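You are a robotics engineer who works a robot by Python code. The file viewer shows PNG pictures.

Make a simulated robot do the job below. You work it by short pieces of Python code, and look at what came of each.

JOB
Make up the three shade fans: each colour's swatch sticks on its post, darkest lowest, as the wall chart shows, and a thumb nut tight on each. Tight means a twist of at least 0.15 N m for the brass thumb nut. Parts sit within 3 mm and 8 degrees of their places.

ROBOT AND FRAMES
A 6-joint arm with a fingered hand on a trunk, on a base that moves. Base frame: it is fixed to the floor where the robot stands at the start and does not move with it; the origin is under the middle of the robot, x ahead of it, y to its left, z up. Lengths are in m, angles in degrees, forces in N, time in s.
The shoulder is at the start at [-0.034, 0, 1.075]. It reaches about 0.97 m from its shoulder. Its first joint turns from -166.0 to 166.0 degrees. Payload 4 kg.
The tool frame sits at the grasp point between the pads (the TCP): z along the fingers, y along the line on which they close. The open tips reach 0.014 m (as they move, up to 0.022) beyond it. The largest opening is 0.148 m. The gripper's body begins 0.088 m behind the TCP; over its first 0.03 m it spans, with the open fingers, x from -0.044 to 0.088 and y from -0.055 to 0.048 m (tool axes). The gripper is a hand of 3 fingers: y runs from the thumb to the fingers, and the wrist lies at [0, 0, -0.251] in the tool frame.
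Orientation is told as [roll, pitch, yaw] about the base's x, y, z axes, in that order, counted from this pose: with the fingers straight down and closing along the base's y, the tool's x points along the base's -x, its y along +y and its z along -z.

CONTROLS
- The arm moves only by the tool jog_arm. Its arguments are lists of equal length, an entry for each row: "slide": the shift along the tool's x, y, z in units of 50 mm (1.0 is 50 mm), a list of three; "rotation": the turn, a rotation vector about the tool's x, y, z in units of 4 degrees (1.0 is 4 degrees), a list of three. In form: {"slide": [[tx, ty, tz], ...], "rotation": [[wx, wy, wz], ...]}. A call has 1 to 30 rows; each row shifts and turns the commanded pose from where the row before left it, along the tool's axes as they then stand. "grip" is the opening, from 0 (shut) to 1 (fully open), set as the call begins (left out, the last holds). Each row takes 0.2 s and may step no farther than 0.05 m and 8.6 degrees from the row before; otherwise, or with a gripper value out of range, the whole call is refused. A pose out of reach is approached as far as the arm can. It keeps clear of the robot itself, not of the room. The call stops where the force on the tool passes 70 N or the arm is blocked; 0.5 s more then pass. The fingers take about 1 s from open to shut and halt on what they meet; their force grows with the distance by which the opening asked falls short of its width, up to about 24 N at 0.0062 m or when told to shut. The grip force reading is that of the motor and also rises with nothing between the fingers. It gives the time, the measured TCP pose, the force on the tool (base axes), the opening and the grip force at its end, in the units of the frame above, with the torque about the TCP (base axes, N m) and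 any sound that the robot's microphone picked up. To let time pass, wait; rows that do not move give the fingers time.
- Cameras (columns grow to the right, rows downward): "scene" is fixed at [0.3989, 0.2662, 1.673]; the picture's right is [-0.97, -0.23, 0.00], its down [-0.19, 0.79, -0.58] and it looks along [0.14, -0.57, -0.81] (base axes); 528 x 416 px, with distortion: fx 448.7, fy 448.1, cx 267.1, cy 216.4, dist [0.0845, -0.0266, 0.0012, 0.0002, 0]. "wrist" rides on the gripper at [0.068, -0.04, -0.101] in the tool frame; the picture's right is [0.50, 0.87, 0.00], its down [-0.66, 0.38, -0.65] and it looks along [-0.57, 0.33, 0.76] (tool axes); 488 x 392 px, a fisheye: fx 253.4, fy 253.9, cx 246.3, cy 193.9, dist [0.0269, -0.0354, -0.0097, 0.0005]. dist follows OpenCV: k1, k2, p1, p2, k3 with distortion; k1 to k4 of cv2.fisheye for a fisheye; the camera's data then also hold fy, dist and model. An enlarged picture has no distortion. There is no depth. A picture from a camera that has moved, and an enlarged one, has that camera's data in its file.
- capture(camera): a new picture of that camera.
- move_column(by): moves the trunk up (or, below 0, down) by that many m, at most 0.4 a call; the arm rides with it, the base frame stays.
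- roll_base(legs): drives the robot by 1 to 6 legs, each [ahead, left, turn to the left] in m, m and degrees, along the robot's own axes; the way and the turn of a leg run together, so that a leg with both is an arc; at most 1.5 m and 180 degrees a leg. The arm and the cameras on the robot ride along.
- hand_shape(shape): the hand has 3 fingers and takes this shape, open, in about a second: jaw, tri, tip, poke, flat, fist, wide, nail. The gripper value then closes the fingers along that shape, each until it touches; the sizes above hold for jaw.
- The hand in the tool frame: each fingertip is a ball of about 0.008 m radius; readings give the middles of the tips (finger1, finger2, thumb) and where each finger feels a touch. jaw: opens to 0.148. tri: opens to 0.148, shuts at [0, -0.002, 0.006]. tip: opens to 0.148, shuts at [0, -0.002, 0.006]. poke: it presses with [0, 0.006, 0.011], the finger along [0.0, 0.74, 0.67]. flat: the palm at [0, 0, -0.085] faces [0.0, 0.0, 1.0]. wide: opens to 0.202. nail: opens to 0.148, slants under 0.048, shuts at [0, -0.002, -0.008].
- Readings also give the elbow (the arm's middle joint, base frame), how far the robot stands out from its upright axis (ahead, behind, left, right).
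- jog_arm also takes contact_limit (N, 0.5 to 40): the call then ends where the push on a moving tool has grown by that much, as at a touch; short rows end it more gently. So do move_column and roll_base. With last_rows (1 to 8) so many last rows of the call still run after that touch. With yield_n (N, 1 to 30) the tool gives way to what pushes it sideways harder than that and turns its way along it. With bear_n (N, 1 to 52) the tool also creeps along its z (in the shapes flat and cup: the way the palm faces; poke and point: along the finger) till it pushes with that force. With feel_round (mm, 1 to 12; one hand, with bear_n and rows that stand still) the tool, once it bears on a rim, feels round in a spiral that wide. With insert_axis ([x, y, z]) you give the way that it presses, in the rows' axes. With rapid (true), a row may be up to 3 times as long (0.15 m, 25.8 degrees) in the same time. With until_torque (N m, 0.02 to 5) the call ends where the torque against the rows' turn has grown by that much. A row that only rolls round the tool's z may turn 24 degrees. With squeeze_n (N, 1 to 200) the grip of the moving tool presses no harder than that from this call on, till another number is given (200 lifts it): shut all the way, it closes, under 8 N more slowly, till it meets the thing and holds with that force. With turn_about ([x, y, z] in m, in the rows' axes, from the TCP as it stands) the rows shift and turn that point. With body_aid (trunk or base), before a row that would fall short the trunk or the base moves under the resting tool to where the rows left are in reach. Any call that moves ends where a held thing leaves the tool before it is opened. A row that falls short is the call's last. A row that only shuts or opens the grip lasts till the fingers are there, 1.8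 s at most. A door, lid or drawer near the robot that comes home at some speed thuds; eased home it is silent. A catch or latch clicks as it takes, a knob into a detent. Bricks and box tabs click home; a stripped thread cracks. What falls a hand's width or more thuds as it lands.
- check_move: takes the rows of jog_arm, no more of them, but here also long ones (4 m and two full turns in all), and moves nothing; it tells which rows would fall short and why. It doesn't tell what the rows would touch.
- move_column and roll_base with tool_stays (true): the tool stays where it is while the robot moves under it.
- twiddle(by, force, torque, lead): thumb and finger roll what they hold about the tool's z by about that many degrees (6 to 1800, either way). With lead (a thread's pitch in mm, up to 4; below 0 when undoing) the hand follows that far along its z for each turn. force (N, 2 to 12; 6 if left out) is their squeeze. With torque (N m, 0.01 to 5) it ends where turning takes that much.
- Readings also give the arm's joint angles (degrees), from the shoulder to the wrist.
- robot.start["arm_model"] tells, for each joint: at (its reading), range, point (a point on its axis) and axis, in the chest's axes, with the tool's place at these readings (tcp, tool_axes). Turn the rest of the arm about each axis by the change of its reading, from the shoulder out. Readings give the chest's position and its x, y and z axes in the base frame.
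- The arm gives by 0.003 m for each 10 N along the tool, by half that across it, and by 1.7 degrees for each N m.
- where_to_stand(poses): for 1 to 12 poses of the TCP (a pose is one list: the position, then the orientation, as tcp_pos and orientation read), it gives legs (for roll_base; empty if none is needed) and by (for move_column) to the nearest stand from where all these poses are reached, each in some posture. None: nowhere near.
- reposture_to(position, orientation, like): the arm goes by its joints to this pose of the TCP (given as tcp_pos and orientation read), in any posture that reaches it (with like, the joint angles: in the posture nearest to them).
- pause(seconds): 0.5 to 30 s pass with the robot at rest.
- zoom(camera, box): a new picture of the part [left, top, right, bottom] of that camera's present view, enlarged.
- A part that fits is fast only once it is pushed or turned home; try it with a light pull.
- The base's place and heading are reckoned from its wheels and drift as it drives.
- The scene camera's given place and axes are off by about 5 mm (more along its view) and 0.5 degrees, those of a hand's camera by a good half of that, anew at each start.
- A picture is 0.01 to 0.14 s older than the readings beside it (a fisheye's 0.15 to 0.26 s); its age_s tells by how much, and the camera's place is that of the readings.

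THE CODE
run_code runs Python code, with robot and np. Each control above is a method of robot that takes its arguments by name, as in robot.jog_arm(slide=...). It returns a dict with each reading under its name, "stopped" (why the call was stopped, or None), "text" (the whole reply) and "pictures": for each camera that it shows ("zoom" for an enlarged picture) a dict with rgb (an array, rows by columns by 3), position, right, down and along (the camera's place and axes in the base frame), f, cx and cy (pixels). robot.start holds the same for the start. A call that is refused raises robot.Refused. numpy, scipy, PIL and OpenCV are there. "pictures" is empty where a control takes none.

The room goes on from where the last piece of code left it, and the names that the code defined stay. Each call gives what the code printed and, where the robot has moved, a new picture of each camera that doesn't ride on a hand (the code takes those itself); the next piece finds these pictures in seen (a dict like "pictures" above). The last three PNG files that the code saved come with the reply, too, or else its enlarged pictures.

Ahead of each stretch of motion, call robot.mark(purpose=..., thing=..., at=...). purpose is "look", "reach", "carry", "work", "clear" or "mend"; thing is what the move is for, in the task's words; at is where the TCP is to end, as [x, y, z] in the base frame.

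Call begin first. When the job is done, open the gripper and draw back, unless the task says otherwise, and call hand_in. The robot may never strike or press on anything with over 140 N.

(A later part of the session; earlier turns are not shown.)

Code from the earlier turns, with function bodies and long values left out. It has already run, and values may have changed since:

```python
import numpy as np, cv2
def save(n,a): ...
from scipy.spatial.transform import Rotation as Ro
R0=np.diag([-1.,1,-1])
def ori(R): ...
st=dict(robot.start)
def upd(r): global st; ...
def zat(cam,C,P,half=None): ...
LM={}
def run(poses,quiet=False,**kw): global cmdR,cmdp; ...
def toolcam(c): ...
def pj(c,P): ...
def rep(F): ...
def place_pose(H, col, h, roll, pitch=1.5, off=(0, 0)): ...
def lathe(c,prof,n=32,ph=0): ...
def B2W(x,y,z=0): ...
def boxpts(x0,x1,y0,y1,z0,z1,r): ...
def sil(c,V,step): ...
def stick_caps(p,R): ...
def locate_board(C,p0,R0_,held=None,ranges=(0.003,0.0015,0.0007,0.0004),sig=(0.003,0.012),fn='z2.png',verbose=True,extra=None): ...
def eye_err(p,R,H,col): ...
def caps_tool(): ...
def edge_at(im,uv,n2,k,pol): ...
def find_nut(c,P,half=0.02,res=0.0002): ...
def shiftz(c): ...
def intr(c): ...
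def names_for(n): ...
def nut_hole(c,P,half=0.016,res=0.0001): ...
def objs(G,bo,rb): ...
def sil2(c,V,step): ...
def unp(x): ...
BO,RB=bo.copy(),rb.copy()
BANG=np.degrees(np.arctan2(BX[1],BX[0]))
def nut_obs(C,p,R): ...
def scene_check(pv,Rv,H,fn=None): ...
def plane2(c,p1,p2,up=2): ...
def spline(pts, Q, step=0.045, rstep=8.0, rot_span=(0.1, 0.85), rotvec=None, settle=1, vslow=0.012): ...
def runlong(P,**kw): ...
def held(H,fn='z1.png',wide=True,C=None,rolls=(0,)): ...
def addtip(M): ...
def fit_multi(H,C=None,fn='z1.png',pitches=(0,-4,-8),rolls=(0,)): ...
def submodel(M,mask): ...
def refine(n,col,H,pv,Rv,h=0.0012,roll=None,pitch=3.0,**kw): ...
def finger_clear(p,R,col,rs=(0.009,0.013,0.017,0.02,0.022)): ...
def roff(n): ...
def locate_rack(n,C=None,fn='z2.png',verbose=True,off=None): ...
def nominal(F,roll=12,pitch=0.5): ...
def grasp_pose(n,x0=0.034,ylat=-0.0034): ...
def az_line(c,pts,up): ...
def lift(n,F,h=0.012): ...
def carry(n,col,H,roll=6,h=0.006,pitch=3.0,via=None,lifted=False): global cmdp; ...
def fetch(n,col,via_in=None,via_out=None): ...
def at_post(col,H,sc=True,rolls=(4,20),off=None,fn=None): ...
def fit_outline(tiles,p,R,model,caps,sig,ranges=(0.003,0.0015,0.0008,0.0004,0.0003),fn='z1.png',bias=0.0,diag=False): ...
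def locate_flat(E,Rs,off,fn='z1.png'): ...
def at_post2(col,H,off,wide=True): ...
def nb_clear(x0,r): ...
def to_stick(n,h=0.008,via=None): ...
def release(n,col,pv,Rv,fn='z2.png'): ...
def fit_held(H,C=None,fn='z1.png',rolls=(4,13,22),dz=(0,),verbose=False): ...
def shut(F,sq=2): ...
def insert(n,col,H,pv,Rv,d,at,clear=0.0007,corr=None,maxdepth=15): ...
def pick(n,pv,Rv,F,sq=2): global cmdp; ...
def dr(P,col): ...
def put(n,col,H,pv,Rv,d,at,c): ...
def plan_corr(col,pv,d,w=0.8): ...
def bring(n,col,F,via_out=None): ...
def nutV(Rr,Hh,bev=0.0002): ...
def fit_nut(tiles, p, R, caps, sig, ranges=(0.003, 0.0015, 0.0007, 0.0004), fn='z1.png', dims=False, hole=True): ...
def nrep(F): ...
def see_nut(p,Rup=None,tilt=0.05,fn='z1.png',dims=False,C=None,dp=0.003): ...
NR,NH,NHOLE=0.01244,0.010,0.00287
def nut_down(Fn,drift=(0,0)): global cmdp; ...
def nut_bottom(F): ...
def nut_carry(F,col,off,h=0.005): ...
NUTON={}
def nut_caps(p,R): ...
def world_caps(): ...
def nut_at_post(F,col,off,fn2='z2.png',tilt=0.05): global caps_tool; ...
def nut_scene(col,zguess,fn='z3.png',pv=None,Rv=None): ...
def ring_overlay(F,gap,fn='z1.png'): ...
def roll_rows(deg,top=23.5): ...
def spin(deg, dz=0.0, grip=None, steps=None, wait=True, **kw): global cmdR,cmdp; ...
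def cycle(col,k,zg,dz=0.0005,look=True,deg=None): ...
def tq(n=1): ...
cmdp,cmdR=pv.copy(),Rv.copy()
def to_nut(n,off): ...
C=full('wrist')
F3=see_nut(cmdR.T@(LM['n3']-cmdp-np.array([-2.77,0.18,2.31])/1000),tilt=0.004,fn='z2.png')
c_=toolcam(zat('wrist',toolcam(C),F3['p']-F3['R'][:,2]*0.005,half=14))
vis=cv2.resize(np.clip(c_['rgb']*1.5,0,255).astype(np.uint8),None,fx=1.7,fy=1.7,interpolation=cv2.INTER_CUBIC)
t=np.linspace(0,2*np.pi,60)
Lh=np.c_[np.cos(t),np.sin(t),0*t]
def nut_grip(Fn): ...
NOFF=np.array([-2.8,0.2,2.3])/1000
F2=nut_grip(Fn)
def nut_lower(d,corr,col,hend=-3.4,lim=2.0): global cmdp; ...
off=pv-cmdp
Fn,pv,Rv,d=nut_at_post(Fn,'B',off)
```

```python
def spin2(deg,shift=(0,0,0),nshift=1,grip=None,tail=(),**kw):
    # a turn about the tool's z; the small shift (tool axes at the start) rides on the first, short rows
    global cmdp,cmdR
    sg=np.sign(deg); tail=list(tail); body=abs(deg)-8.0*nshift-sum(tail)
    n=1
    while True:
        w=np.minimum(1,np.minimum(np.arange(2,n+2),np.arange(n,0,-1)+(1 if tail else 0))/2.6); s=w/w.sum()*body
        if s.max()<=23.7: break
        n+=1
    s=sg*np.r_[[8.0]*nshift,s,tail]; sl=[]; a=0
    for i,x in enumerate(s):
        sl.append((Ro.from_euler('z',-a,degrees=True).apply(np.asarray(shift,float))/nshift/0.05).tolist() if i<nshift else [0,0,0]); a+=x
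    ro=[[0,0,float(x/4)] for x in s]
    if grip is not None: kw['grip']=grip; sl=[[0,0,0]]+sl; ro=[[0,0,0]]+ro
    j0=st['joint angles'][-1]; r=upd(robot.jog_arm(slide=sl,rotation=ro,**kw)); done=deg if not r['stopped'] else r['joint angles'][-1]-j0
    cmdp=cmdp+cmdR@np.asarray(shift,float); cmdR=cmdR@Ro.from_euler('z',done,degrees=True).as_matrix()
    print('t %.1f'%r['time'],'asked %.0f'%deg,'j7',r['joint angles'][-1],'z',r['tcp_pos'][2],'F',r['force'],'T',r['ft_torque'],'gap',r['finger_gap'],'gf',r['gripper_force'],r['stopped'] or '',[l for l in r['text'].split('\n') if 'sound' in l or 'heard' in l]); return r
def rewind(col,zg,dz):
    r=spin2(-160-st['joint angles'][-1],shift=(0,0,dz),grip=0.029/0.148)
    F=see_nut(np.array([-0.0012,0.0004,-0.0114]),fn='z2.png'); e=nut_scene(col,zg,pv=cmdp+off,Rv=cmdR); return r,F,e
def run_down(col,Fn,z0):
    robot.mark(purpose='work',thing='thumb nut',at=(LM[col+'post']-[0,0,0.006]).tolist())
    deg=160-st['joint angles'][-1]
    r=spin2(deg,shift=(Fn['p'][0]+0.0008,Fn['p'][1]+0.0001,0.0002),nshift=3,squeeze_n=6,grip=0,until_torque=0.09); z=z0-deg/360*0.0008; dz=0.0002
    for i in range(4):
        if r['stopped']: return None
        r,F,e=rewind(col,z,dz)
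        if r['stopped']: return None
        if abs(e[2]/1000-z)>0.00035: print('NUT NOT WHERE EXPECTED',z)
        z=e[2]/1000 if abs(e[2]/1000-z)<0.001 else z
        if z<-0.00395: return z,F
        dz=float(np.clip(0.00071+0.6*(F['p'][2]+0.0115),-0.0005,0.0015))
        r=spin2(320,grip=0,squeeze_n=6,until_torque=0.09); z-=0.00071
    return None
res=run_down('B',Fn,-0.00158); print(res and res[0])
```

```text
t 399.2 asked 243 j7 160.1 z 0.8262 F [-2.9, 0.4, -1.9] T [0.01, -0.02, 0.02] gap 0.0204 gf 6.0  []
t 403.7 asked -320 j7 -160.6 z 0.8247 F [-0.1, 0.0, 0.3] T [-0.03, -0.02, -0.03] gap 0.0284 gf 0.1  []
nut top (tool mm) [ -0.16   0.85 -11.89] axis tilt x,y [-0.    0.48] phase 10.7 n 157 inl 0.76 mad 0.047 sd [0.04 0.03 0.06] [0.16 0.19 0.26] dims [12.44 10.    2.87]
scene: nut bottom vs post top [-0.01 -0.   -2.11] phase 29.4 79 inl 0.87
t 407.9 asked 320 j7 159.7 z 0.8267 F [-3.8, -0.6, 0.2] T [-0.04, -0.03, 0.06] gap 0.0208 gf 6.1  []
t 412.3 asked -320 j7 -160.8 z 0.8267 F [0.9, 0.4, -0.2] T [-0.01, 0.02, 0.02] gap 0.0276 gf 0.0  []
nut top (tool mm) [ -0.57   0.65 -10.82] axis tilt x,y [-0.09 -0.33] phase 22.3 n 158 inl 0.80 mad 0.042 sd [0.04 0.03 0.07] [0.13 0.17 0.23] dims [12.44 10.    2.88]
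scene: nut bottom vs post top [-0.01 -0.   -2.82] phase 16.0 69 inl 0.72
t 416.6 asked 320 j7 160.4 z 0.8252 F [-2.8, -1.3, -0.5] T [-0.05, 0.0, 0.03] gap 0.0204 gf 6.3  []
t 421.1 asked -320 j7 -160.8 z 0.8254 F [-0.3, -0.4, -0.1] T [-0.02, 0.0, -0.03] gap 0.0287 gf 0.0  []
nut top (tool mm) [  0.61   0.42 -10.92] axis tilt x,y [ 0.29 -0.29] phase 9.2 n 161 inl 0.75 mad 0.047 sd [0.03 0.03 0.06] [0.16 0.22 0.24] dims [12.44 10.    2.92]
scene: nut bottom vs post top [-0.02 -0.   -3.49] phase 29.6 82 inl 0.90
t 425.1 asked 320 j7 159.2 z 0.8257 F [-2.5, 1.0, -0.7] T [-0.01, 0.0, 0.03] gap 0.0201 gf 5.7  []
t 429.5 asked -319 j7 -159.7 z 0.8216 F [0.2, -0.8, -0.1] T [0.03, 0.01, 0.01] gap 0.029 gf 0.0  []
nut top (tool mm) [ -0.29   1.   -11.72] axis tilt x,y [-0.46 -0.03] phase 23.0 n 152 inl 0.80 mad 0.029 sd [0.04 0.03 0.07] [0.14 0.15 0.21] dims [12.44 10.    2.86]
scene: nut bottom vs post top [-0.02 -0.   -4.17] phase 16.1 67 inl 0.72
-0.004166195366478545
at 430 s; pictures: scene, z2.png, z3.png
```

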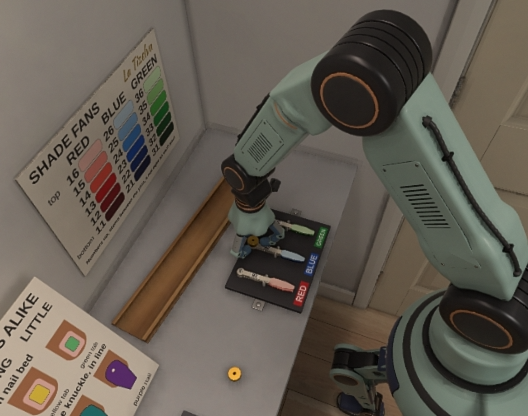

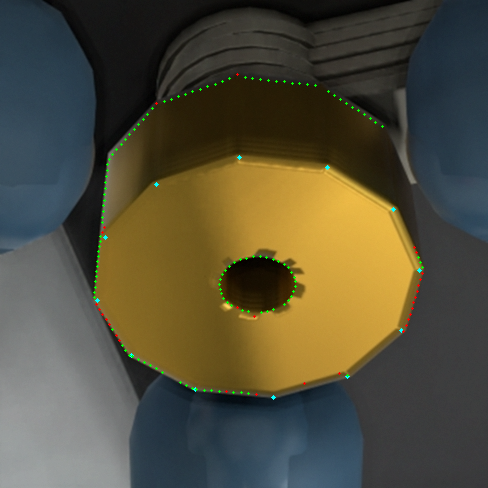

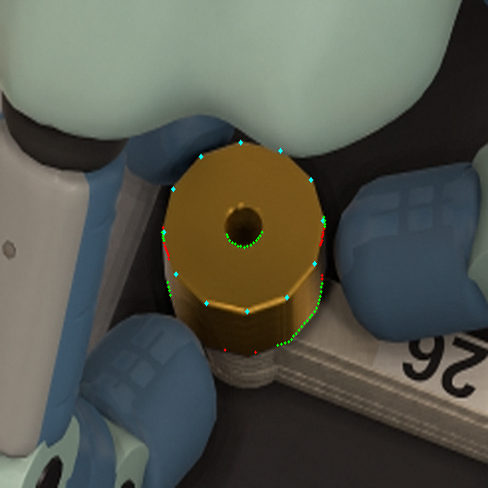

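```python
def home(z,F,zseat=-0.00474):
    global cmdp,cmdR
    togo=(z-zseat)/0.0008*360; room=169-st['joint angles'][-1]; fast=max(0,togo-75); n=int(np.ceil(fast/21))
    s=[8]+[fast/n]*n if n else []
    while sum(s)+6<=room: s.append(6)
    sh=np.array([F['p'][0]+0.0012,F['p'][1]-0.0004,0.0003]); sh[:2]*=0.8
    sl=[(sh/0.05).tolist()]+[[0,0,0]]*(2+len(s)); ro=[[0,0,0]]*3+[[0,0,x/4] for x in s]; print('to go %.0f'%togo,'rows',len(sl),'sum',sum(s))
    if len(sl)>30:
        k=len(sl)-30; sl=sl[:30]; ro=ro[:30]; print('cut',k)
    j0=st['joint angles'][-1]; r=upd(robot.jog_arm(slide=sl,rotation=ro,grip=0,squeeze_n=20,until_torque=0.13))
    cmdp=cmdp+cmdR@sh; cmdR=cmdR@Ro.from_euler('z',r['joint angles'][-1]-j0,degrees=True).as_matrix(); print(r['text']); return r
r=home(*res)
Fb=see_nut(np.array([-0.001,0,-0.0115])); e=nut_scene('B',-0.0048,pv=cmdp+off,Rv=cmdR)
```

```text
to go 258 rows 35 sum 323.212085084655
cut 5
time: 436.6
tcp_pos: [0.5558, -0.251, 0.8219]
orientation: [-0.1, -0.3, 106.5]
force: [-2.1, -0.9, -1.2]
ft_torque: [0.01, -0.01, 0.05]
finger_gap: 0.0199
gripper_force: 20.1
shape: nail
fingertips: [[0.0153, 0.0083, -0.0088], [-0.0143, 0.0084, -0.0087], [-0.0003, -0.0178, -0.009]]
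touch: [[0.0119, 0.0038, -0.0085], [-0.0109, 0.0044, -0.009], [-0.0003, -0.0116, -0.0088]]
joint angles: [22.7, 25.6, 0.0, 118.0, 8.8, 27.9, 133.4]
elbow: [0.3842, -0.1611, 1.3617]
joints allow a turn about the tool's z of: [40.0, -300.0]
trunk travel left (down, up): [-0.228, 0.089]
robot x, y, heading: [0.186, -0.0873, 0.1]
stands out: [0.45, 0.302, 0.353, 0.26]
chest position: [0.1222, -0.0881, 1.08]
chest axes: [[0.9859, 0.0041, -0.1673], [-0.0041, 1.0, 0.0002], [0.1673, 0.0005, 0.9859]]
nut top (tool mm) [ -0.46  -0.08 -12.02] axis tilt x,y [-0.36 -1.72] phase 22.4 n 101 inl 0.83 mad 0.032 sd [0.05 0.03 0.08] [0.16 0.24 0.32] dims [12.44 10.    2.88]
scene: nut bottom vs post top [ 0.01 -0.   -4.69] phase 28.0 40 inl 0.65
at 437 s; pictures: scene, z1.png, z3.png
```

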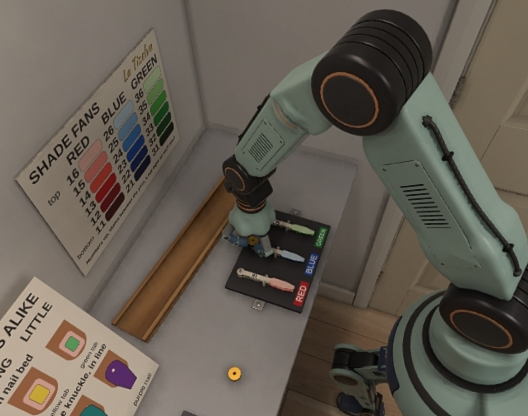

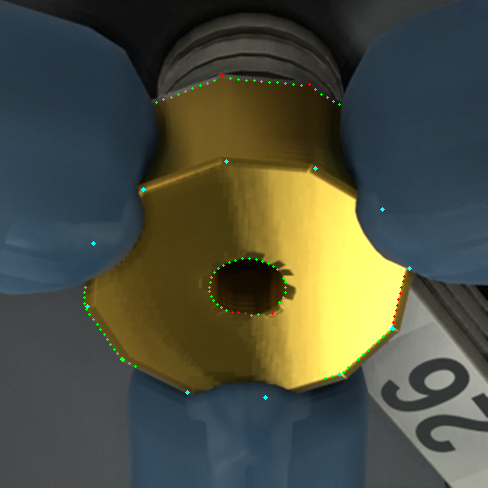

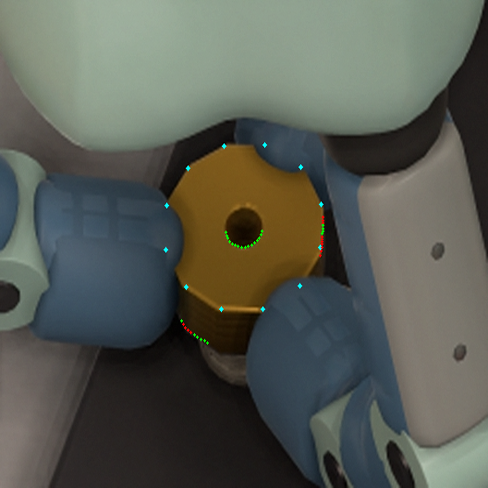

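```python
r=spin(35,until_torque=0.16,steps=[4,4,4,4,3,3,3,3,3,2,2]); print(r['touch'])
Fb=see_nut(np.array([-0.001,0,-0.0115]),fn=None); e=nut_scene('B',-0.0048,pv=cmdp+off,Rv=cmdR)
```

```text
t 439.1 asked 35 j7 168.5 ori [0.2, -0.4, 71.6] F [-0.2, 2.7, -0.5] T [-0.05, 0.01, 0.11] gap 0.0198 gf 19.9  []
[[0.0121, 0.0041, -0.0089], [-0.0101, 0.0056, -0.0091], [0.0008, -0.0125, -0.0098]]
nut top (tool mm) [  0.36  -0.37 -12.92] axis tilt x,y [-0.82  0.79] phase 15.6 n 93 inl 0.88 mad 0.020 sd [0.04 0.03 0.06] [0.18 0.27 0.32] dims [12.44 10.    2.86]
scene: nut bottom vs post top [ 0.07  0.   -5.2 ] phase 26.2 17 inl 0.71
at 439 s; pictures: scene, z3.png
```

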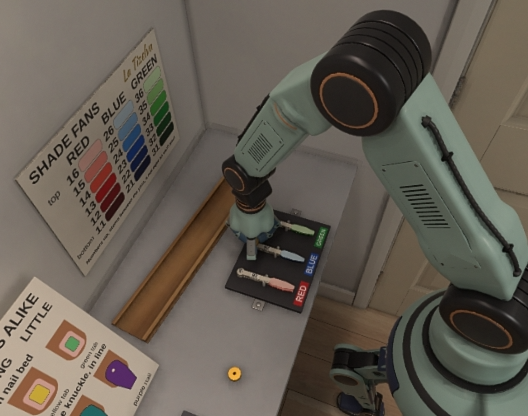

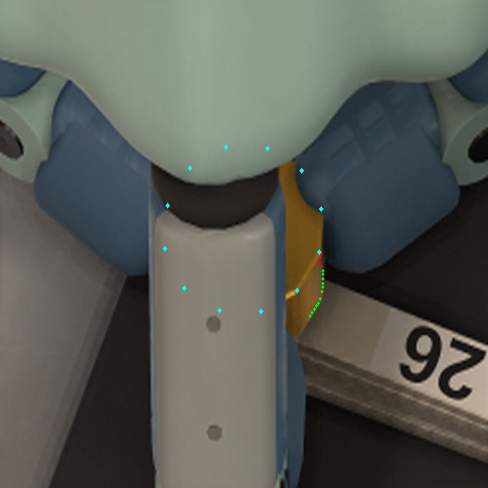

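```python
r=spin2(-115-st['joint angles'][-1],shift=(0,0,-0.0003),grip=0.029/0.148)
F=see_nut(np.array([-0.0012,0.0004,-0.0114]),fn='z2.png'); e=nut_scene('B',-0.0049,pv=cmdp+off,Rv=cmdR)
r=spin(36,grip=0,squeeze_n=20,until_torque=0.19,steps=[4,4,4,3,3,3,3,2,2,2,2,2,2]); print(r['touch'])
Fb=see_nut(np.array([-0.001,0,-0.0115])); e=nut_scene('B',-0.0049,pv=cmdp+off,Rv=cmdR)
```

```text
t 443.1 asked -284 j7 -115.6 z 0.8233 F [-0.2, -0.2, 0.1] T [-0.04, 0.0, -0.05] gap 0.0282 gf 0.1  []
nut top (tool mm) [ -0.86   0.44 -10.73] axis tilt x,y [-0.77  0.33] phase 26.7 n 147 inl 0.73 mad 0.029 sd [0.04 0.02 0.06] [0.15 0.16 0.27] dims [12.44 10.    2.85]
scene: nut bottom vs post top [ 0.05  0.   -4.64] phase 25.4 53 inl 0.75
t 448.8 asked 36 j7 -78.8 ori [0.2, 0.4, -40.5] F [3.0, 3.5, -0.9] T [-0.03, 0.01, 0.17] gap 0.0162 gf 20.0  []
[[0.0087, 0.0049, -0.009], [-0.0112, 0.0043, -0.0088], [0.0002, -0.0128, -0.0091]]
nut top (tool mm) [ -1.14  -0.89 -12.71] axis tilt x,y [-1.33  0.78] phase 18.7 n 79 inl 0.90 mad 0.023 sd [0.05 0.03 0.07] [0.2  0.28 0.39] dims [12.44 10.    2.84]
scene: nut bottom vs post top [-0.06 -0.   -4.88] phase 2.5 17 inl 0.82
at 449 s; pictures: scene, z2.png, z1.png, z3.png
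```

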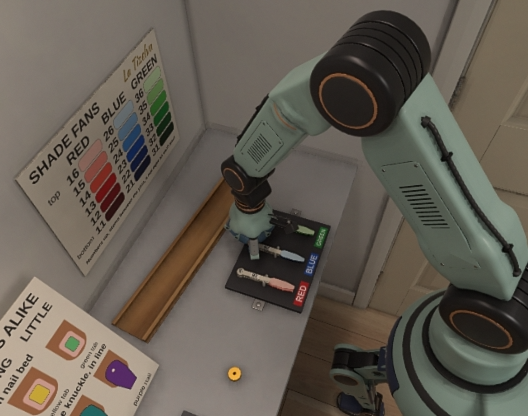

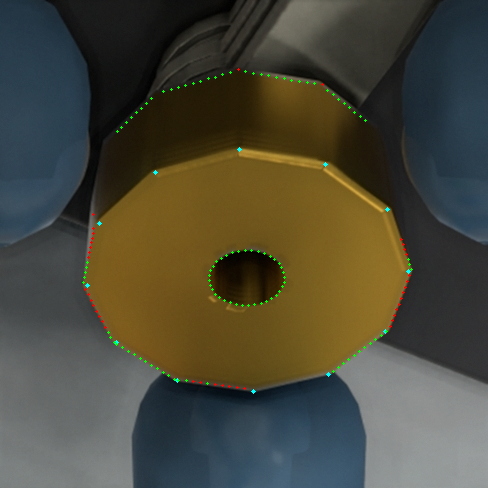

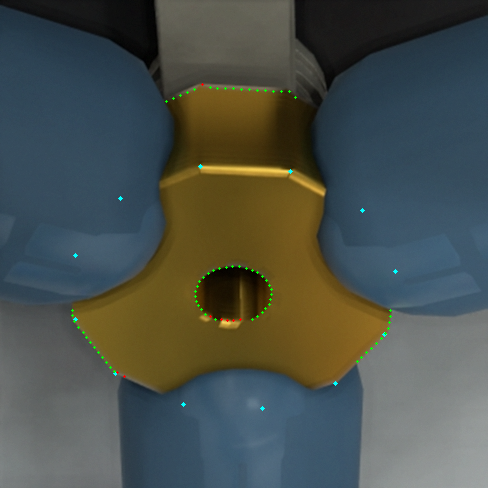

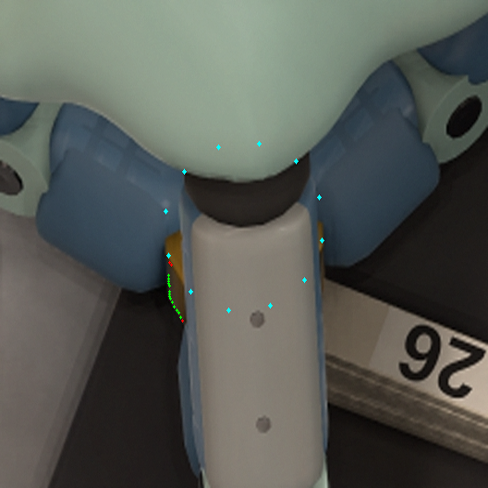

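```python
print(st['fingertips'])
r=spin(14,until_torque=0.08,steps=[2]*7); print(r['touch'],r['fingertips'])
Fb=see_nut(np.array([-0.001,0,-0.0122])); e=nut_scene('B',-0.0049,pv=cmdp+off,Rv=cmdR)
```

```text
[[0.0123, 0.0076, -0.0091], [-0.0134, 0.0071, -0.0088], [-0.0001, -0.0161, -0.01]]
t 450.6 asked 14 j7 -64.5 ori [0.0, 0.4, -54.5] F [3.5, 1.3, 0.1] T [0.03, 0.03, 0.2] gap 0.0157 gf 20.2  []
[[0.0097, 0.0034, -0.0095], [-0.0111, 0.0043, -0.0079], [0.0002, -0.0128, -0.0089]] [[0.0123, 0.0076, -0.0091], [-0.0134, 0.0071, -0.0088], [0.0, -0.0162, -0.0087]]
nut top (tool mm) [ -0.97  -0.99 -12.66] axis tilt x,y [-1.39  1.05] phase 16.3 n 78 inl 0.90 mad 0.028 sd [0.06 0.03 0.08] [0.2  0.28 0.4 ] dims [12.44 10.    2.83]
scene: nut bottom vs post top [ 0.02  0.   -5.04] phase 19.3 12 inl 0.83
at 451 s; pictures: scene, z1.png, z3.png
```

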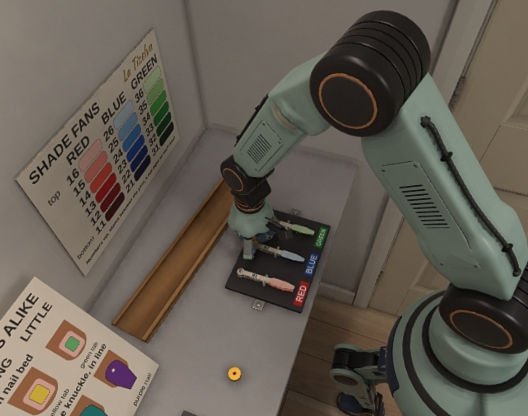

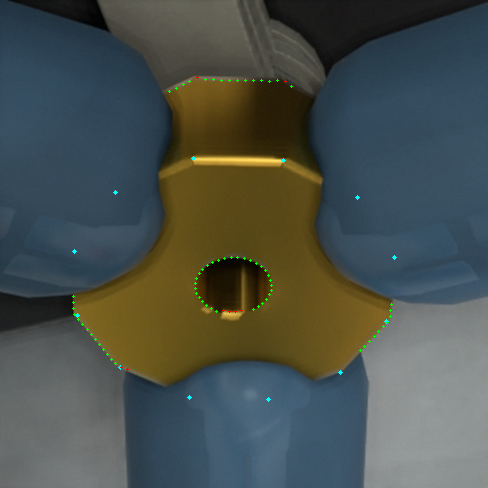

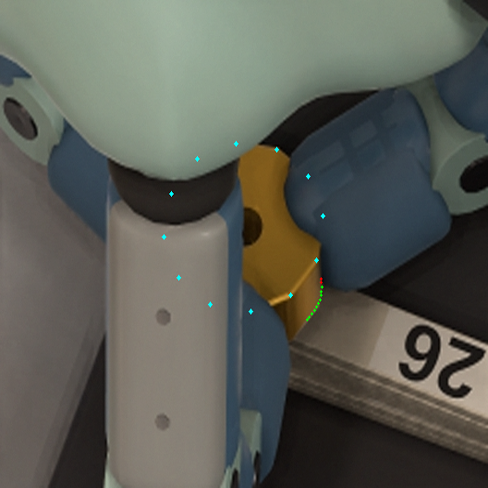

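```python
r=spin(9,until_torque=0.08,steps=[2,2,2,2,1]); o,r=tq(1); print(o,r['mean force'])
Fb=see_nut(np.array([-0.001,0,-0.0122]))
```

```text
t 452.2 asked 9 j7 -56.3 ori [0.1, 0.2, -63.3] F [3.1, 0.5, 0.2] T [0.01, 0.05, 0.26] gap 0.0159 gf 20.2  []
[0.24] [2.63, 0.82, -0.04]
nut top (tool mm) [ -0.57  -1.13 -12.52] axis tilt x,y [-1.6   1.15] phase 12.4 n 77 inl 0.90 mad 0.027 sd [0.06 0.04 0.08] [0.22 0.28 0.39] dims [12.44 10.    2.83]
at 453 s; pictures: scene, z1.png
```

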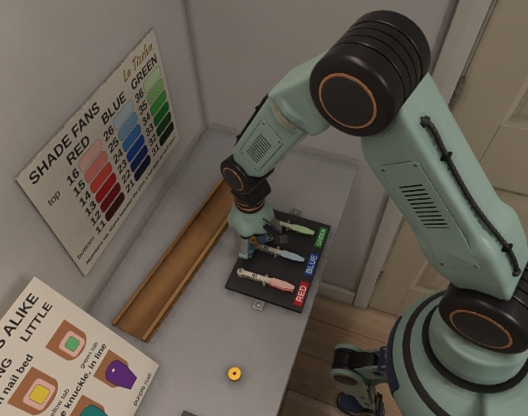

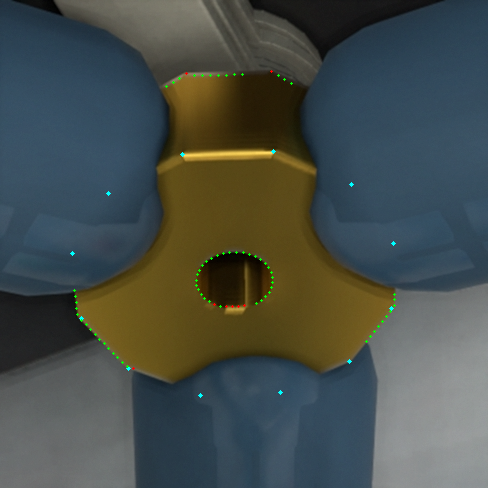

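```python
robot.mark(purpose='clear',thing='thumb nut',at=(LM['Bpost']-[0,0,0.006]).tolist())
r=run([(cmdp.copy(),cmdR.copy())]*2,grip=0.035/0.148,quiet=True); print(r['finger_gap'],r['force'],r['ft_torque'],r['orientation'],r['tcp_pos'])
Fn,pv,Rv,d=nut_at_post(Fb,'B',off,fn2=None)
NUTON['B']=LM['Bpost']+[0,0,NH-0.0048]
print(ori(cmdR),ori(Rv),(pv-cmdp)*1000)
if np.abs(ori(Rv)-ori(cmdR)).max()<3 and np.linalg.norm(pv-cmdp)<0.006:
    cmdp,cmdR=pv.copy(),Rv.copy(); NOFF=np.array([-1.2,0.4,0.8])/1000
    Fn=to_nut('n3',NOFF)
```

```text
0.0347 [-0.1, 0.0, 0.1] [-0.02, 0.03, -0.04] [0.1, 0.3, -63.7] [0.5589, -0.2499, 0.8235]
nut top (tool mm) [ -0.51  -0.25 -11.08] axis tilt x,y [-0.04  0.04] phase 11.7 n 141 inl 0.80 mad 0.027 sd [0.05 0.03 0.07] [0.13 0.13 0.24] dims [12.44 10.    2.84]
board dp [1.07 0.68 1.29] drot [ 0.03  0.17 -0.12] sd [0.01 0.02 0.04] [0.03 0.03 0.01] Bp1:31/-0.02/0.02 Bp2:54/+0.03/0.03 Glab:64/-0.02/0.02 Gp1:6/+0.02/0.03 Gp2:42/+0.03/0.03 Rp1:54/+0.01/0.02 Rp2:28/+0.00/0.01 board:76/-0.03/0.03
offset [0.08 0.3  1.84] [-0.14  0.1  -0.12] | nut bottom vs post top [-0.36  0.15 -4.41] nut tilt [0.11 0.01] | TCP [-0.44  0.72 -5.49] tool tilt [ 0.17 -0.01]
[  0.       0.     -64.2995] [ -0.1384   0.0979 -64.4194] [0.0828 0.299  1.8429]
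11 [[558.0, -251.0, 23.0], [557.0, -241.0, 37.0], [553.0, -208.0, 42.0], [548.0, -166.0, 44.0], [543.0, -122.0, 43.0], [538.0, -78.0, 40.0], [534.0, -38.0, 36.0], [530.0, -7.0, 30.0], [528.0, 15.0, 22.0], [526.0, 26.0, 13.0], [526.0, 29.0, 8.0]]
None
[0.5236, 0.0296, 0.8179] [0.4, 0.0, -36.7] [-17.3, 21.9, 0.0, 127.4, -7.1, 21.4, -29.4]
nut top (tool mm) [-0.54  1.    5.  ] axis tilt x,y [-0.15  0.41] phase 17.4 n 181 inl 0.90 mad 0.041 sd [0.03 0.02 0.06] [0.13 0.14 0.22] dims [12.44 10.    2.87]
offset [-1.6  -0.55  0.3 ]
at 457 s; pictures: scene, z1.png
```

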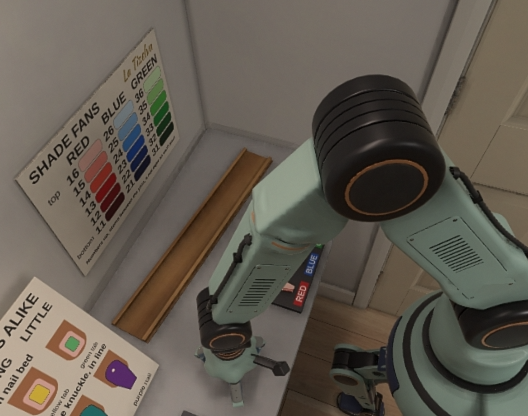

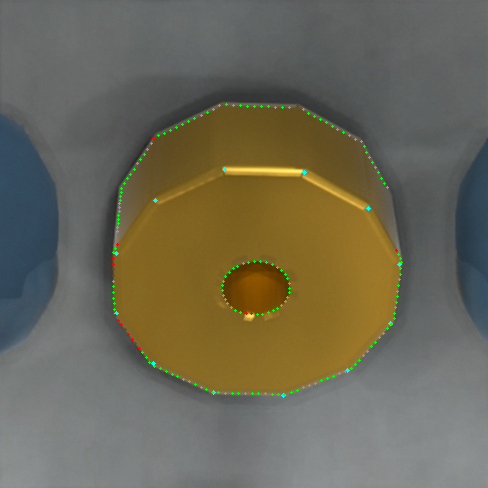

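```python
NOFF=np.array([-1.6,-0.5,0.3])/1000
F2=nut_grip(Fn)
if F2:
    RN=Ro.from_euler('z',BANG,degrees=True).as_matrix()@R0
    offR=np.array([-0.7,-0.2,0.0])/1000
    nut_carry(F2,'R',offR,h=0.008)
    Fn,pv,Rv,d=nut_at_post(F2,'R',offR); print(st['joint angles'])
```

```text
None [-0.5, -0.2, -0.3] None
nut top (tool mm) [-1.26  0.55 -9.84] axis tilt x,y [-0.26  0.54] phase 17.0 n 169 inl 0.82 mad 0.042 sd [0.03 0.02 0.05] [0.13 0.14 0.25] dims [12.44 10.    2.87]
NOT CLOSING
at 458 s; pictures: scene, 2150_zoom.png
```

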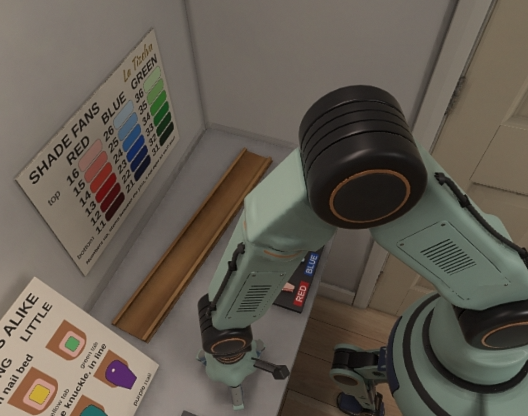

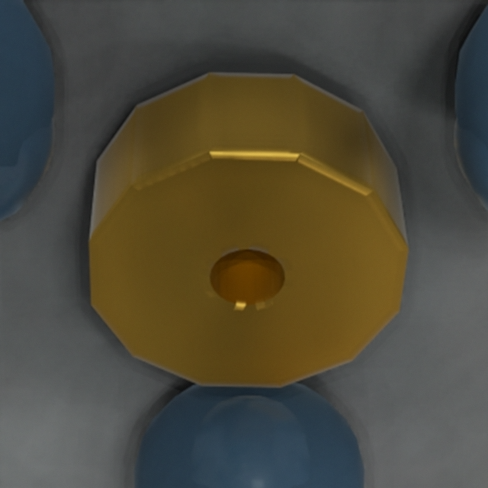

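```python
F=see_nut(np.array([-0.001,0.0005,-0.0105]),tilt=0.01,fn=None); dz=max(0,F['p'][2]+0.0117); print(dz)
robot.mark(purpose='reach',thing='thumb nut',at=(cmdp+NOFF-[0,0,dz]).tolist())
if dz>0.0005: r=run([(cmdp-[0,0,dz],cmdR.copy())],quiet=True)
r=run([(cmdp.copy(),cmdR.copy())],grip=0,squeeze_n=5,quiet=True); print(r['finger_gap'],r['gripper_force'],r.get('touch'))
F2=see_nut(np.array([-0.0008,0,-0.012]),tilt=0.05,fn=None)
if r.get('touch') and None not in r['touch'] and F2['p'][2]<-0.0108:
    RN=Ro.from_euler('z',BANG,degrees=True).as_matrix()@R0
    offR=np.array([-0.7,-0.2,0.0])/1000
    nut_carry(F2,'R',offR,h=0.008)
    Fn,pv,Rv,d=nut_at_post(F2,'R',offR); print(st['joint angles'])
```

```text
nut top (tool mm) [-1.36  0.58 -9.67] axis tilt x,y [-0.26  0.46] phase 16.7 n 173 inl 0.80 mad 0.039 sd [0.03 0.02 0.05] [0.13 0.14 0.25] dims [12.44 10.    2.87]
0.0020261292799148792
0.021 5.3 [[0.0097, 0.0068, -0.0096], [-0.011, 0.0048, -0.0092], [-0.0007, -0.0131, -0.0077]]
nut top (tool mm) [ -1.12  -0.34 -13.85] axis tilt x,y [-1.55  1.37] phase 17.1 n 107 inl 0.92 mad 0.027 sd [0.04 0.03 0.06] [0.18 0.26 0.31] dims [12.44 10.    2.86]
[[527.0, 29.0, -4.0], [528.0, 23.0, 10.0], [532.0, 5.0, 24.0], [537.0, -24.0, 34.0], [545.0, -61.0, 39.0], [552.0, -96.0, 41.0], [557.0, -126.0, 40.0], [562.0, -150.0, 37.0], [565.0, -167.0, 33.0], [567.0, -175.0, 27.0], [567.0, -178.0, 24.0]]
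None
0.0202 5.1 [[0.0161, 0.0077, -0.0081], [-0.0155, 0.0072, -0.0087], [0.0003, -0.0186, -0.0072]] [[0.0102, 0.0058, -0.0075], [-0.0109, 0.0052, -0.0081], [-0.0007, -0.0124, -0.0076]]
nut top (tool mm) [ -1.22  -0.17 -13.25] axis tilt x,y [-0.97  0.69] phase 16.3 n 105 inl 0.89 mad 0.031 sd [0.04 0.03 0.06] [0.18 0.26 0.32] dims [12.44 10.    2.86]
board dp [-0.71 -1.29  0.06] drot [-0.09 -0.33 -0.28] sd [0.05 0.09 0.18] [0.11 0.14 0.07] Rp1:50/+0.01/0.02 Rp2:30/+0.00/0.01 board:44/-0.03/0.03
offset [-1.41 -1.49  0.06] [-0.05 -0.34 -0.28] | nut bottom vs post top [-0.56 -1.32  7.47] nut tilt [-1.32 -0.64] | TCP [-1.93 -1.27  4.2 ] tool tilt [-0.34  0.05]
[13.0, 22.3, 0.0, 120.8, 5.7, 27.6, -100.8]
at 463 s; pictures: scene, z1.png, z2.png
```

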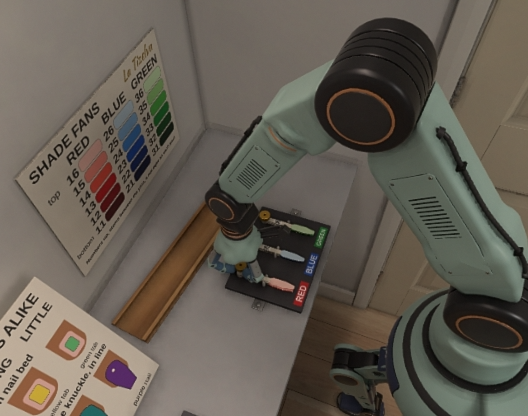

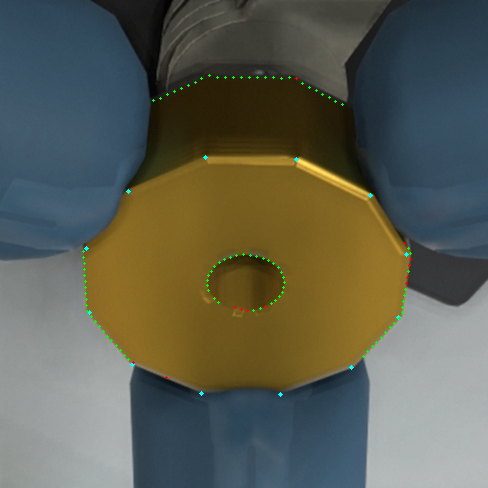

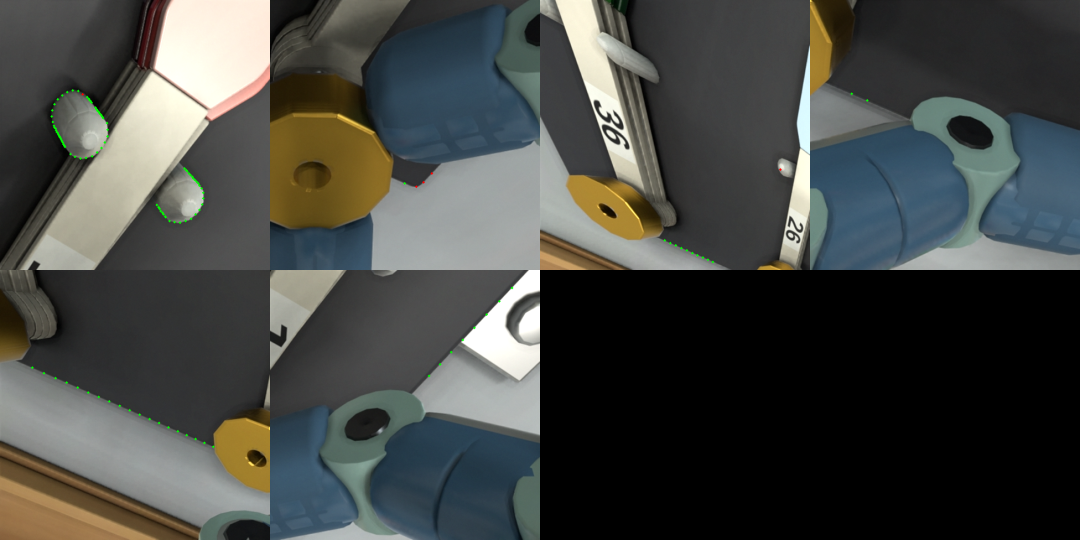

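```python
off=pv-cmdp
nut_lower(d,(0.55,1.1),'R')
Fn,pv,Rv,d=nut_at_post(Fn,'R',off); e=nut_scene('R',-0.0015,pv=pv,Rv=Rv)
```

```text
stopped in row 10: the force on the tool changed by as much as was asked; the commanded pose now lies on the row's line, as far along as the tool got [0.2, -0.8, 1.0] rows [5.7, 3.8, 2.2, 0.8, -0.2, -0.8, -1.4, -2.0, -2.6, -3.2]
[-0.09, 0.35, 0.74] [0.02, 0.02, 0.04] [[0.0095, 0.0065, -0.008], [-0.0104, 0.0055, -0.0077], [-0.0012, -0.0132, -0.0082]] [12.7, 23.6, 0.0, 120.7, 5.8, 26.4, -100.7]
nut top (tool mm) [ -1.26  -0.21 -13.27] axis tilt x,y [-1.1   0.55] phase 16.5 n 102 inl 0.94 mad 0.028 sd [0.04 0.03 0.06] [0.18 0.27 0.34] dims [12.44 10.    2.87]
board dp [ 0.31  0.37 -0.71] drot [-0.03 -0.39 -0.27] sd [0.03 0.09 0.15] [0.1  0.12 0.07] Rp1:48/+0.01/0.02 Rp2:28/+0.00/0.02 board:35/-0.05/0.05
offset [-1.1  -1.12 -0.65] [ 0.02 -0.39 -0.27] | nut bottom vs post top [ 0.3   0.12 -1.69] nut tilt [-1.49 -0.56] | TCP [-1.13  0.24 -4.97] tool tilt [-0.39 -0.02]
scene: nut bottom vs post top [-0.03 -0.   -1.34] phase 5.8 22 inl 0.91
at 466 s; pictures: scene, z1.png, z2.png, z3.png
```

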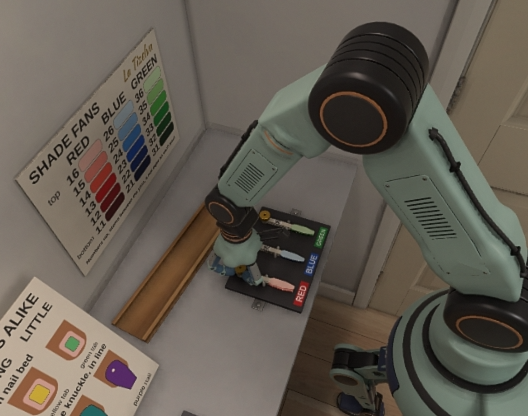

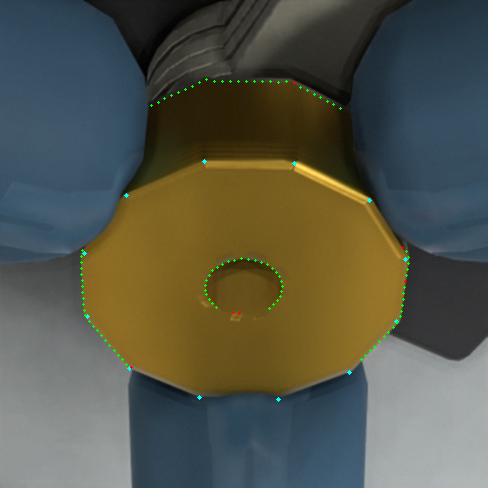

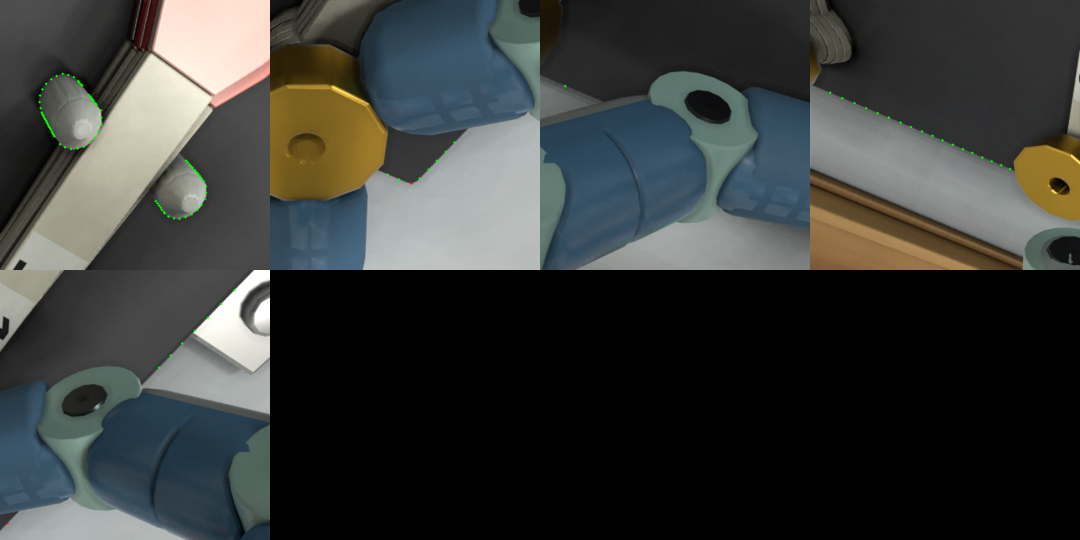

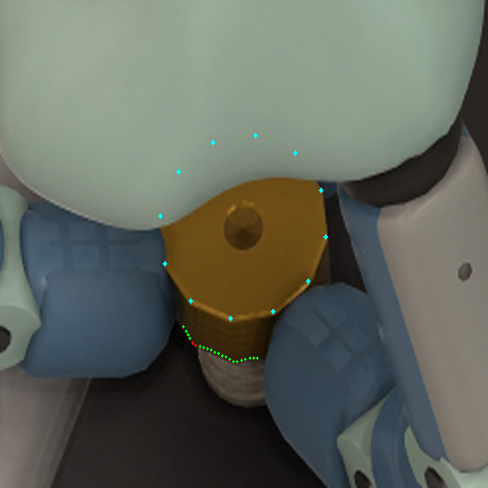

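```python
def rewind(col,zg,dz,lat=(0,0)):
    w=cmdR.T@np.array([lat[0],lat[1],0])
    r=spin2(-166.5-st['joint angles'][-1],shift=(w[0],w[1],dz),grip=0.029/0.148)
    F=see_nut(np.array([-0.0012,0.0004,-0.0114]),fn='z2.png'); e=nut_scene(col,zg,pv=cmdp+off,Rv=cmdR); return r,F,e
def run_down(col,Fn,z0):
    robot.mark(purpose='work',thing='thumb nut',at=(LM[col+'post']-[0,0,0.006]).tolist())
    deg=166.5-st['joint angles'][-1]
    r=spin2(deg,shift=(0,0,0.0005),nshift=2,squeeze_n=6,grip=0,until_torque=0.09); z=z0-deg/360*0.0008; dz=-0.0006; lat=np.zeros(2)
    for i in range(4):
        if r['stopped']: return None
        r,F,e=rewind(col,z,dz,lat)
        if r['stopped']: return None
        if abs(e[2]/1000-z)>0.0004: print('NUT NOT WHERE EXPECTED',z); return None
        z=e[2]/1000
        if z<-0.00390: return z,F
        dz=float(np.clip(0.00074+0.6*(F['p'][2]+0.0116),-0.0005,0.0015)); lat=0.5*(cmdR@np.array([F['p'][0]+0.001,F['p'][1]-0.0004,0]))[:2]
        r=spin2(333,grip=0,squeeze_n=6,until_torque=0.09); z-=0.00072
    return None
res=run_down('R',Fn,-0.00145); print(res and res[0])
```

```text
t 469.6 asked 267 j7 166.1 z 0.8246 F [0.2, -3.1, -0.6] T [0.01, -0.05, 0.02] gap 0.0205 gf 5.7  []
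t 474.0 asked -333 j7 -165.6 z 0.8251 F [-0.3, 0.4, -0.7] T [-0.01, 0.02, 0.01] gap 0.0291 gf 0.0  []
nut top (tool mm) [  0.85   0.27 -12.64] axis tilt x,y [0.4  0.23] phase 12.1 n 155 inl 0.85 mad 0.043 sd [0.04 0.02 0.06] [0.15 0.18 0.24] dims [12.44 10.    2.94]
scene: nut bottom vs post top [-0.02 -0.   -2.22] phase 12.7 23 inl 0.96
t 478.1 asked 333 j7 167.5 z 0.8244 F [-1.9, -3.5, -0.3] T [0.01, -0.02, 0.01] gap 0.0203 gf 5.8  []
t 482.9 asked -334 j7 -167.4 z 0.8246 F [1.2, 0.0, 0.6] T [0.0, 0.01, 0.04] gap 0.0285 gf 0.0  []
nut top (tool mm) [ -0.97  -0.15 -12.24] axis tilt x,y [ 0.77 -0.06] phase 7.1 n 149 inl 0.87 mad 0.031 sd [0.03 0.02 0.05] [0.13 0.18 0.23] dims [12.44 10.    2.99]
scene: nut bottom vs post top [ 0.01  0.   -3.04] phase 20.1 24 inl 0.96
t 487.0 asked 333 j7 166.3 z 0.8243 F [0.8, -0.8, 0.0] T [0.01, 0.0, -0.01] gap 0.0212 gf 4.0  []
t 491.4 asked -333 j7 -166.3 z 0.8244 F [0.1, 0.1, 0.7] T [0.0, 0.03, 0.0] gap 0.0281 gf 0.1  []
nut top (tool mm) [ -0.37   0.4  -11.74] axis tilt x,y [ 0.57 -0.05] phase 5.8 n 146 inl 0.93 mad 0.034 sd [0.03 0.02 0.06] [0.13 0.18 0.23] dims [12.44 10.    2.97]
scene: nut bottom vs post top [ 0.02  0.   -3.79] phase 22.4 23 inl 0.96
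t 495.5 asked 333 j7 166.4 z 0.8239 F [-3.2, -1.1, 0.4] T [0.0, -0.05, 0.01] gap 0.0192 gf 6.0  []
t 500.0 asked -333 j7 -167.1 z 0.8236 F [-0.2, -0.3, 0.0] T [0.0, 0.01, 0.0] gap 0.0282 gf 0.0  []
nut top (tool mm) [ -1.08   0.3  -11.52] axis tilt x,y [0.58 0.37] phase 4.7 n 150 inl 0.90 mad 0.032 sd [0.03 0.02 0.05] [0.16 0.17 0.22] dims [12.44 10.    2.96]
scene: nut bottom vs post top [ 0.02  0.   -4.55] phase 22.6 23 inl 1.00
-0.004549595942424425
at 500 s; pictures: scene, z2.png, z3.png
```

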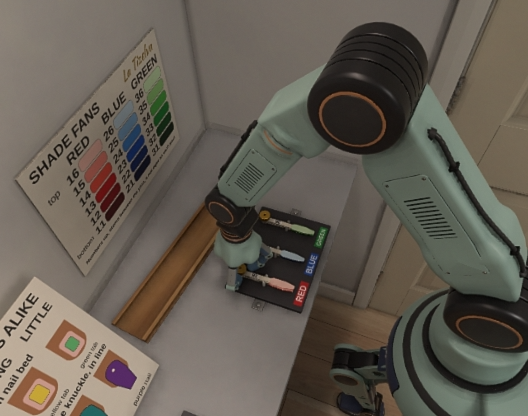

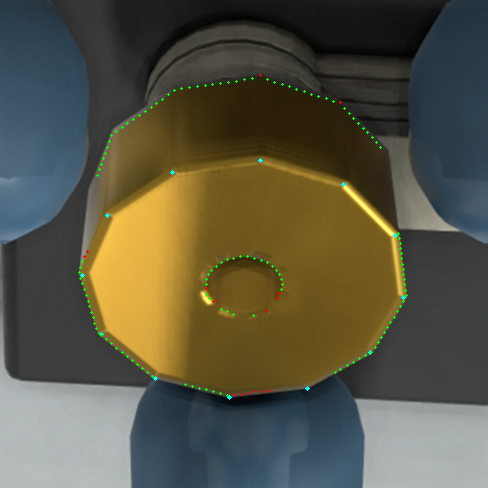

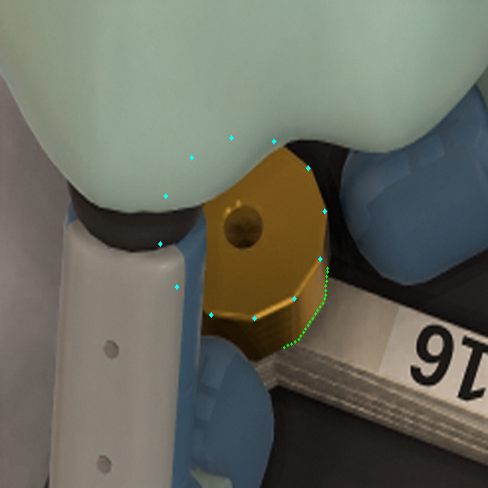

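```python
s=[8,16,18,16,12,9]+[7]*10+[6]*13
r=spin(sum(s),grip=0,squeeze_n=20,until_torque=0.14,steps=s); print(r['touch'])
Fb=see_nut(np.array([-0.001,0,-0.0118])); e=nut_scene('R',-0.0049,pv=cmdp+off,Rv=cmdR)
```

```text
t 506.6 asked 227 j7 60.2 ori [-0.3, 0.1, -167.6] F [2.1, 1.5, 0.3] T [-0.02, 0.02, 0.05] gap 0.0195 gf 20.1  []
[[0.0092, 0.0066, -0.009], [-0.0107, 0.0049, -0.0088], [-0.0004, -0.0119, -0.0082]]
nut top (tool mm) [ -1.16   0.41 -12.65] axis tilt x,y [-1.23  1.75] phase 4.6 n 92 inl 0.92 mad 0.027 sd [0.05 0.03 0.07] [0.2  0.28 0.32] dims [12.44 10.    2.88]
scene: nut bottom vs post top [ 0.03  0.   -5.1 ] phase 8.3 19 inl 0.84
at 507 s; pictures: scene, z1.png, z3.png
```

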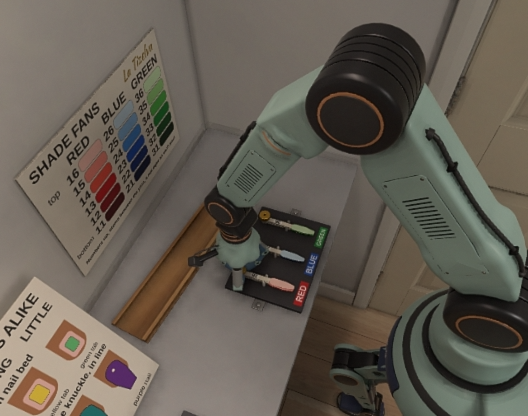

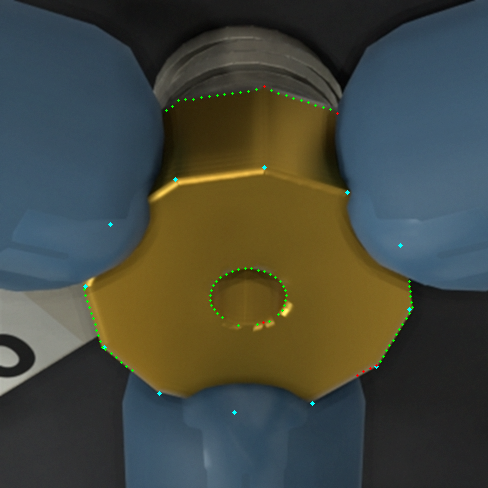

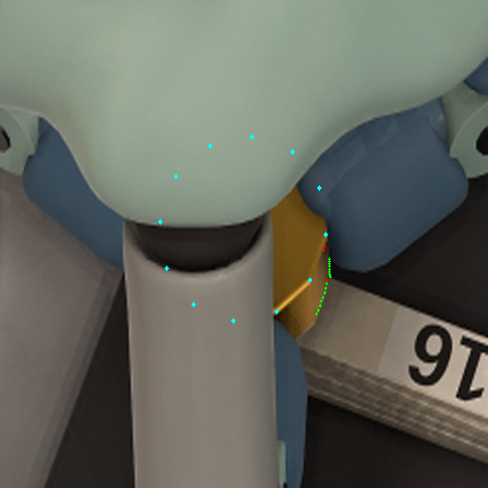

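```python
s=[5]*6+[4]*6+[3]*17
r=spin(sum(s),until_torque=0.18,steps=s); print(r['touch'])
o,r=tq(1); print(o,r['mean force'])
Fb=see_nut(np.array([-0.001,0,-0.0122])); e=nut_scene('R',-0.0051,pv=cmdp+off,Rv=cmdR)
```

```text
t 514.8 asked 105 j7 153.1 ori [-0.3, -0.2, 99.2] F [-3.0, 0.0, 0.0] T [0.0, -0.11, 0.18] gap 0.0189 gf 19.9 stopped in row 26: the torque grew by the amount asked; the commanded pose is now the measured one []
[[0.01, 0.0054, -0.0084], [-0.0086, 0.005, -0.008], [-0.0008, -0.0146, -0.0077]]
[0.18] [-1.96, 0.0, -0.31]
nut top (tool mm) [ -0.33  -1.54 -12.13] axis tilt x,y [ 0.51 -1.2 ] phase 18.8 n 99 inl 0.72 mad 0.032 sd [0.05 0.03 0.08] [0.19 0.25 0.34] dims [12.44 10.    2.98]
scene: nut bottom vs post top [ 0.03  0.   -4.75] phase 21.1 14 inl 0.93
at 515 s; pictures: scene, z1.png, z3.png
```

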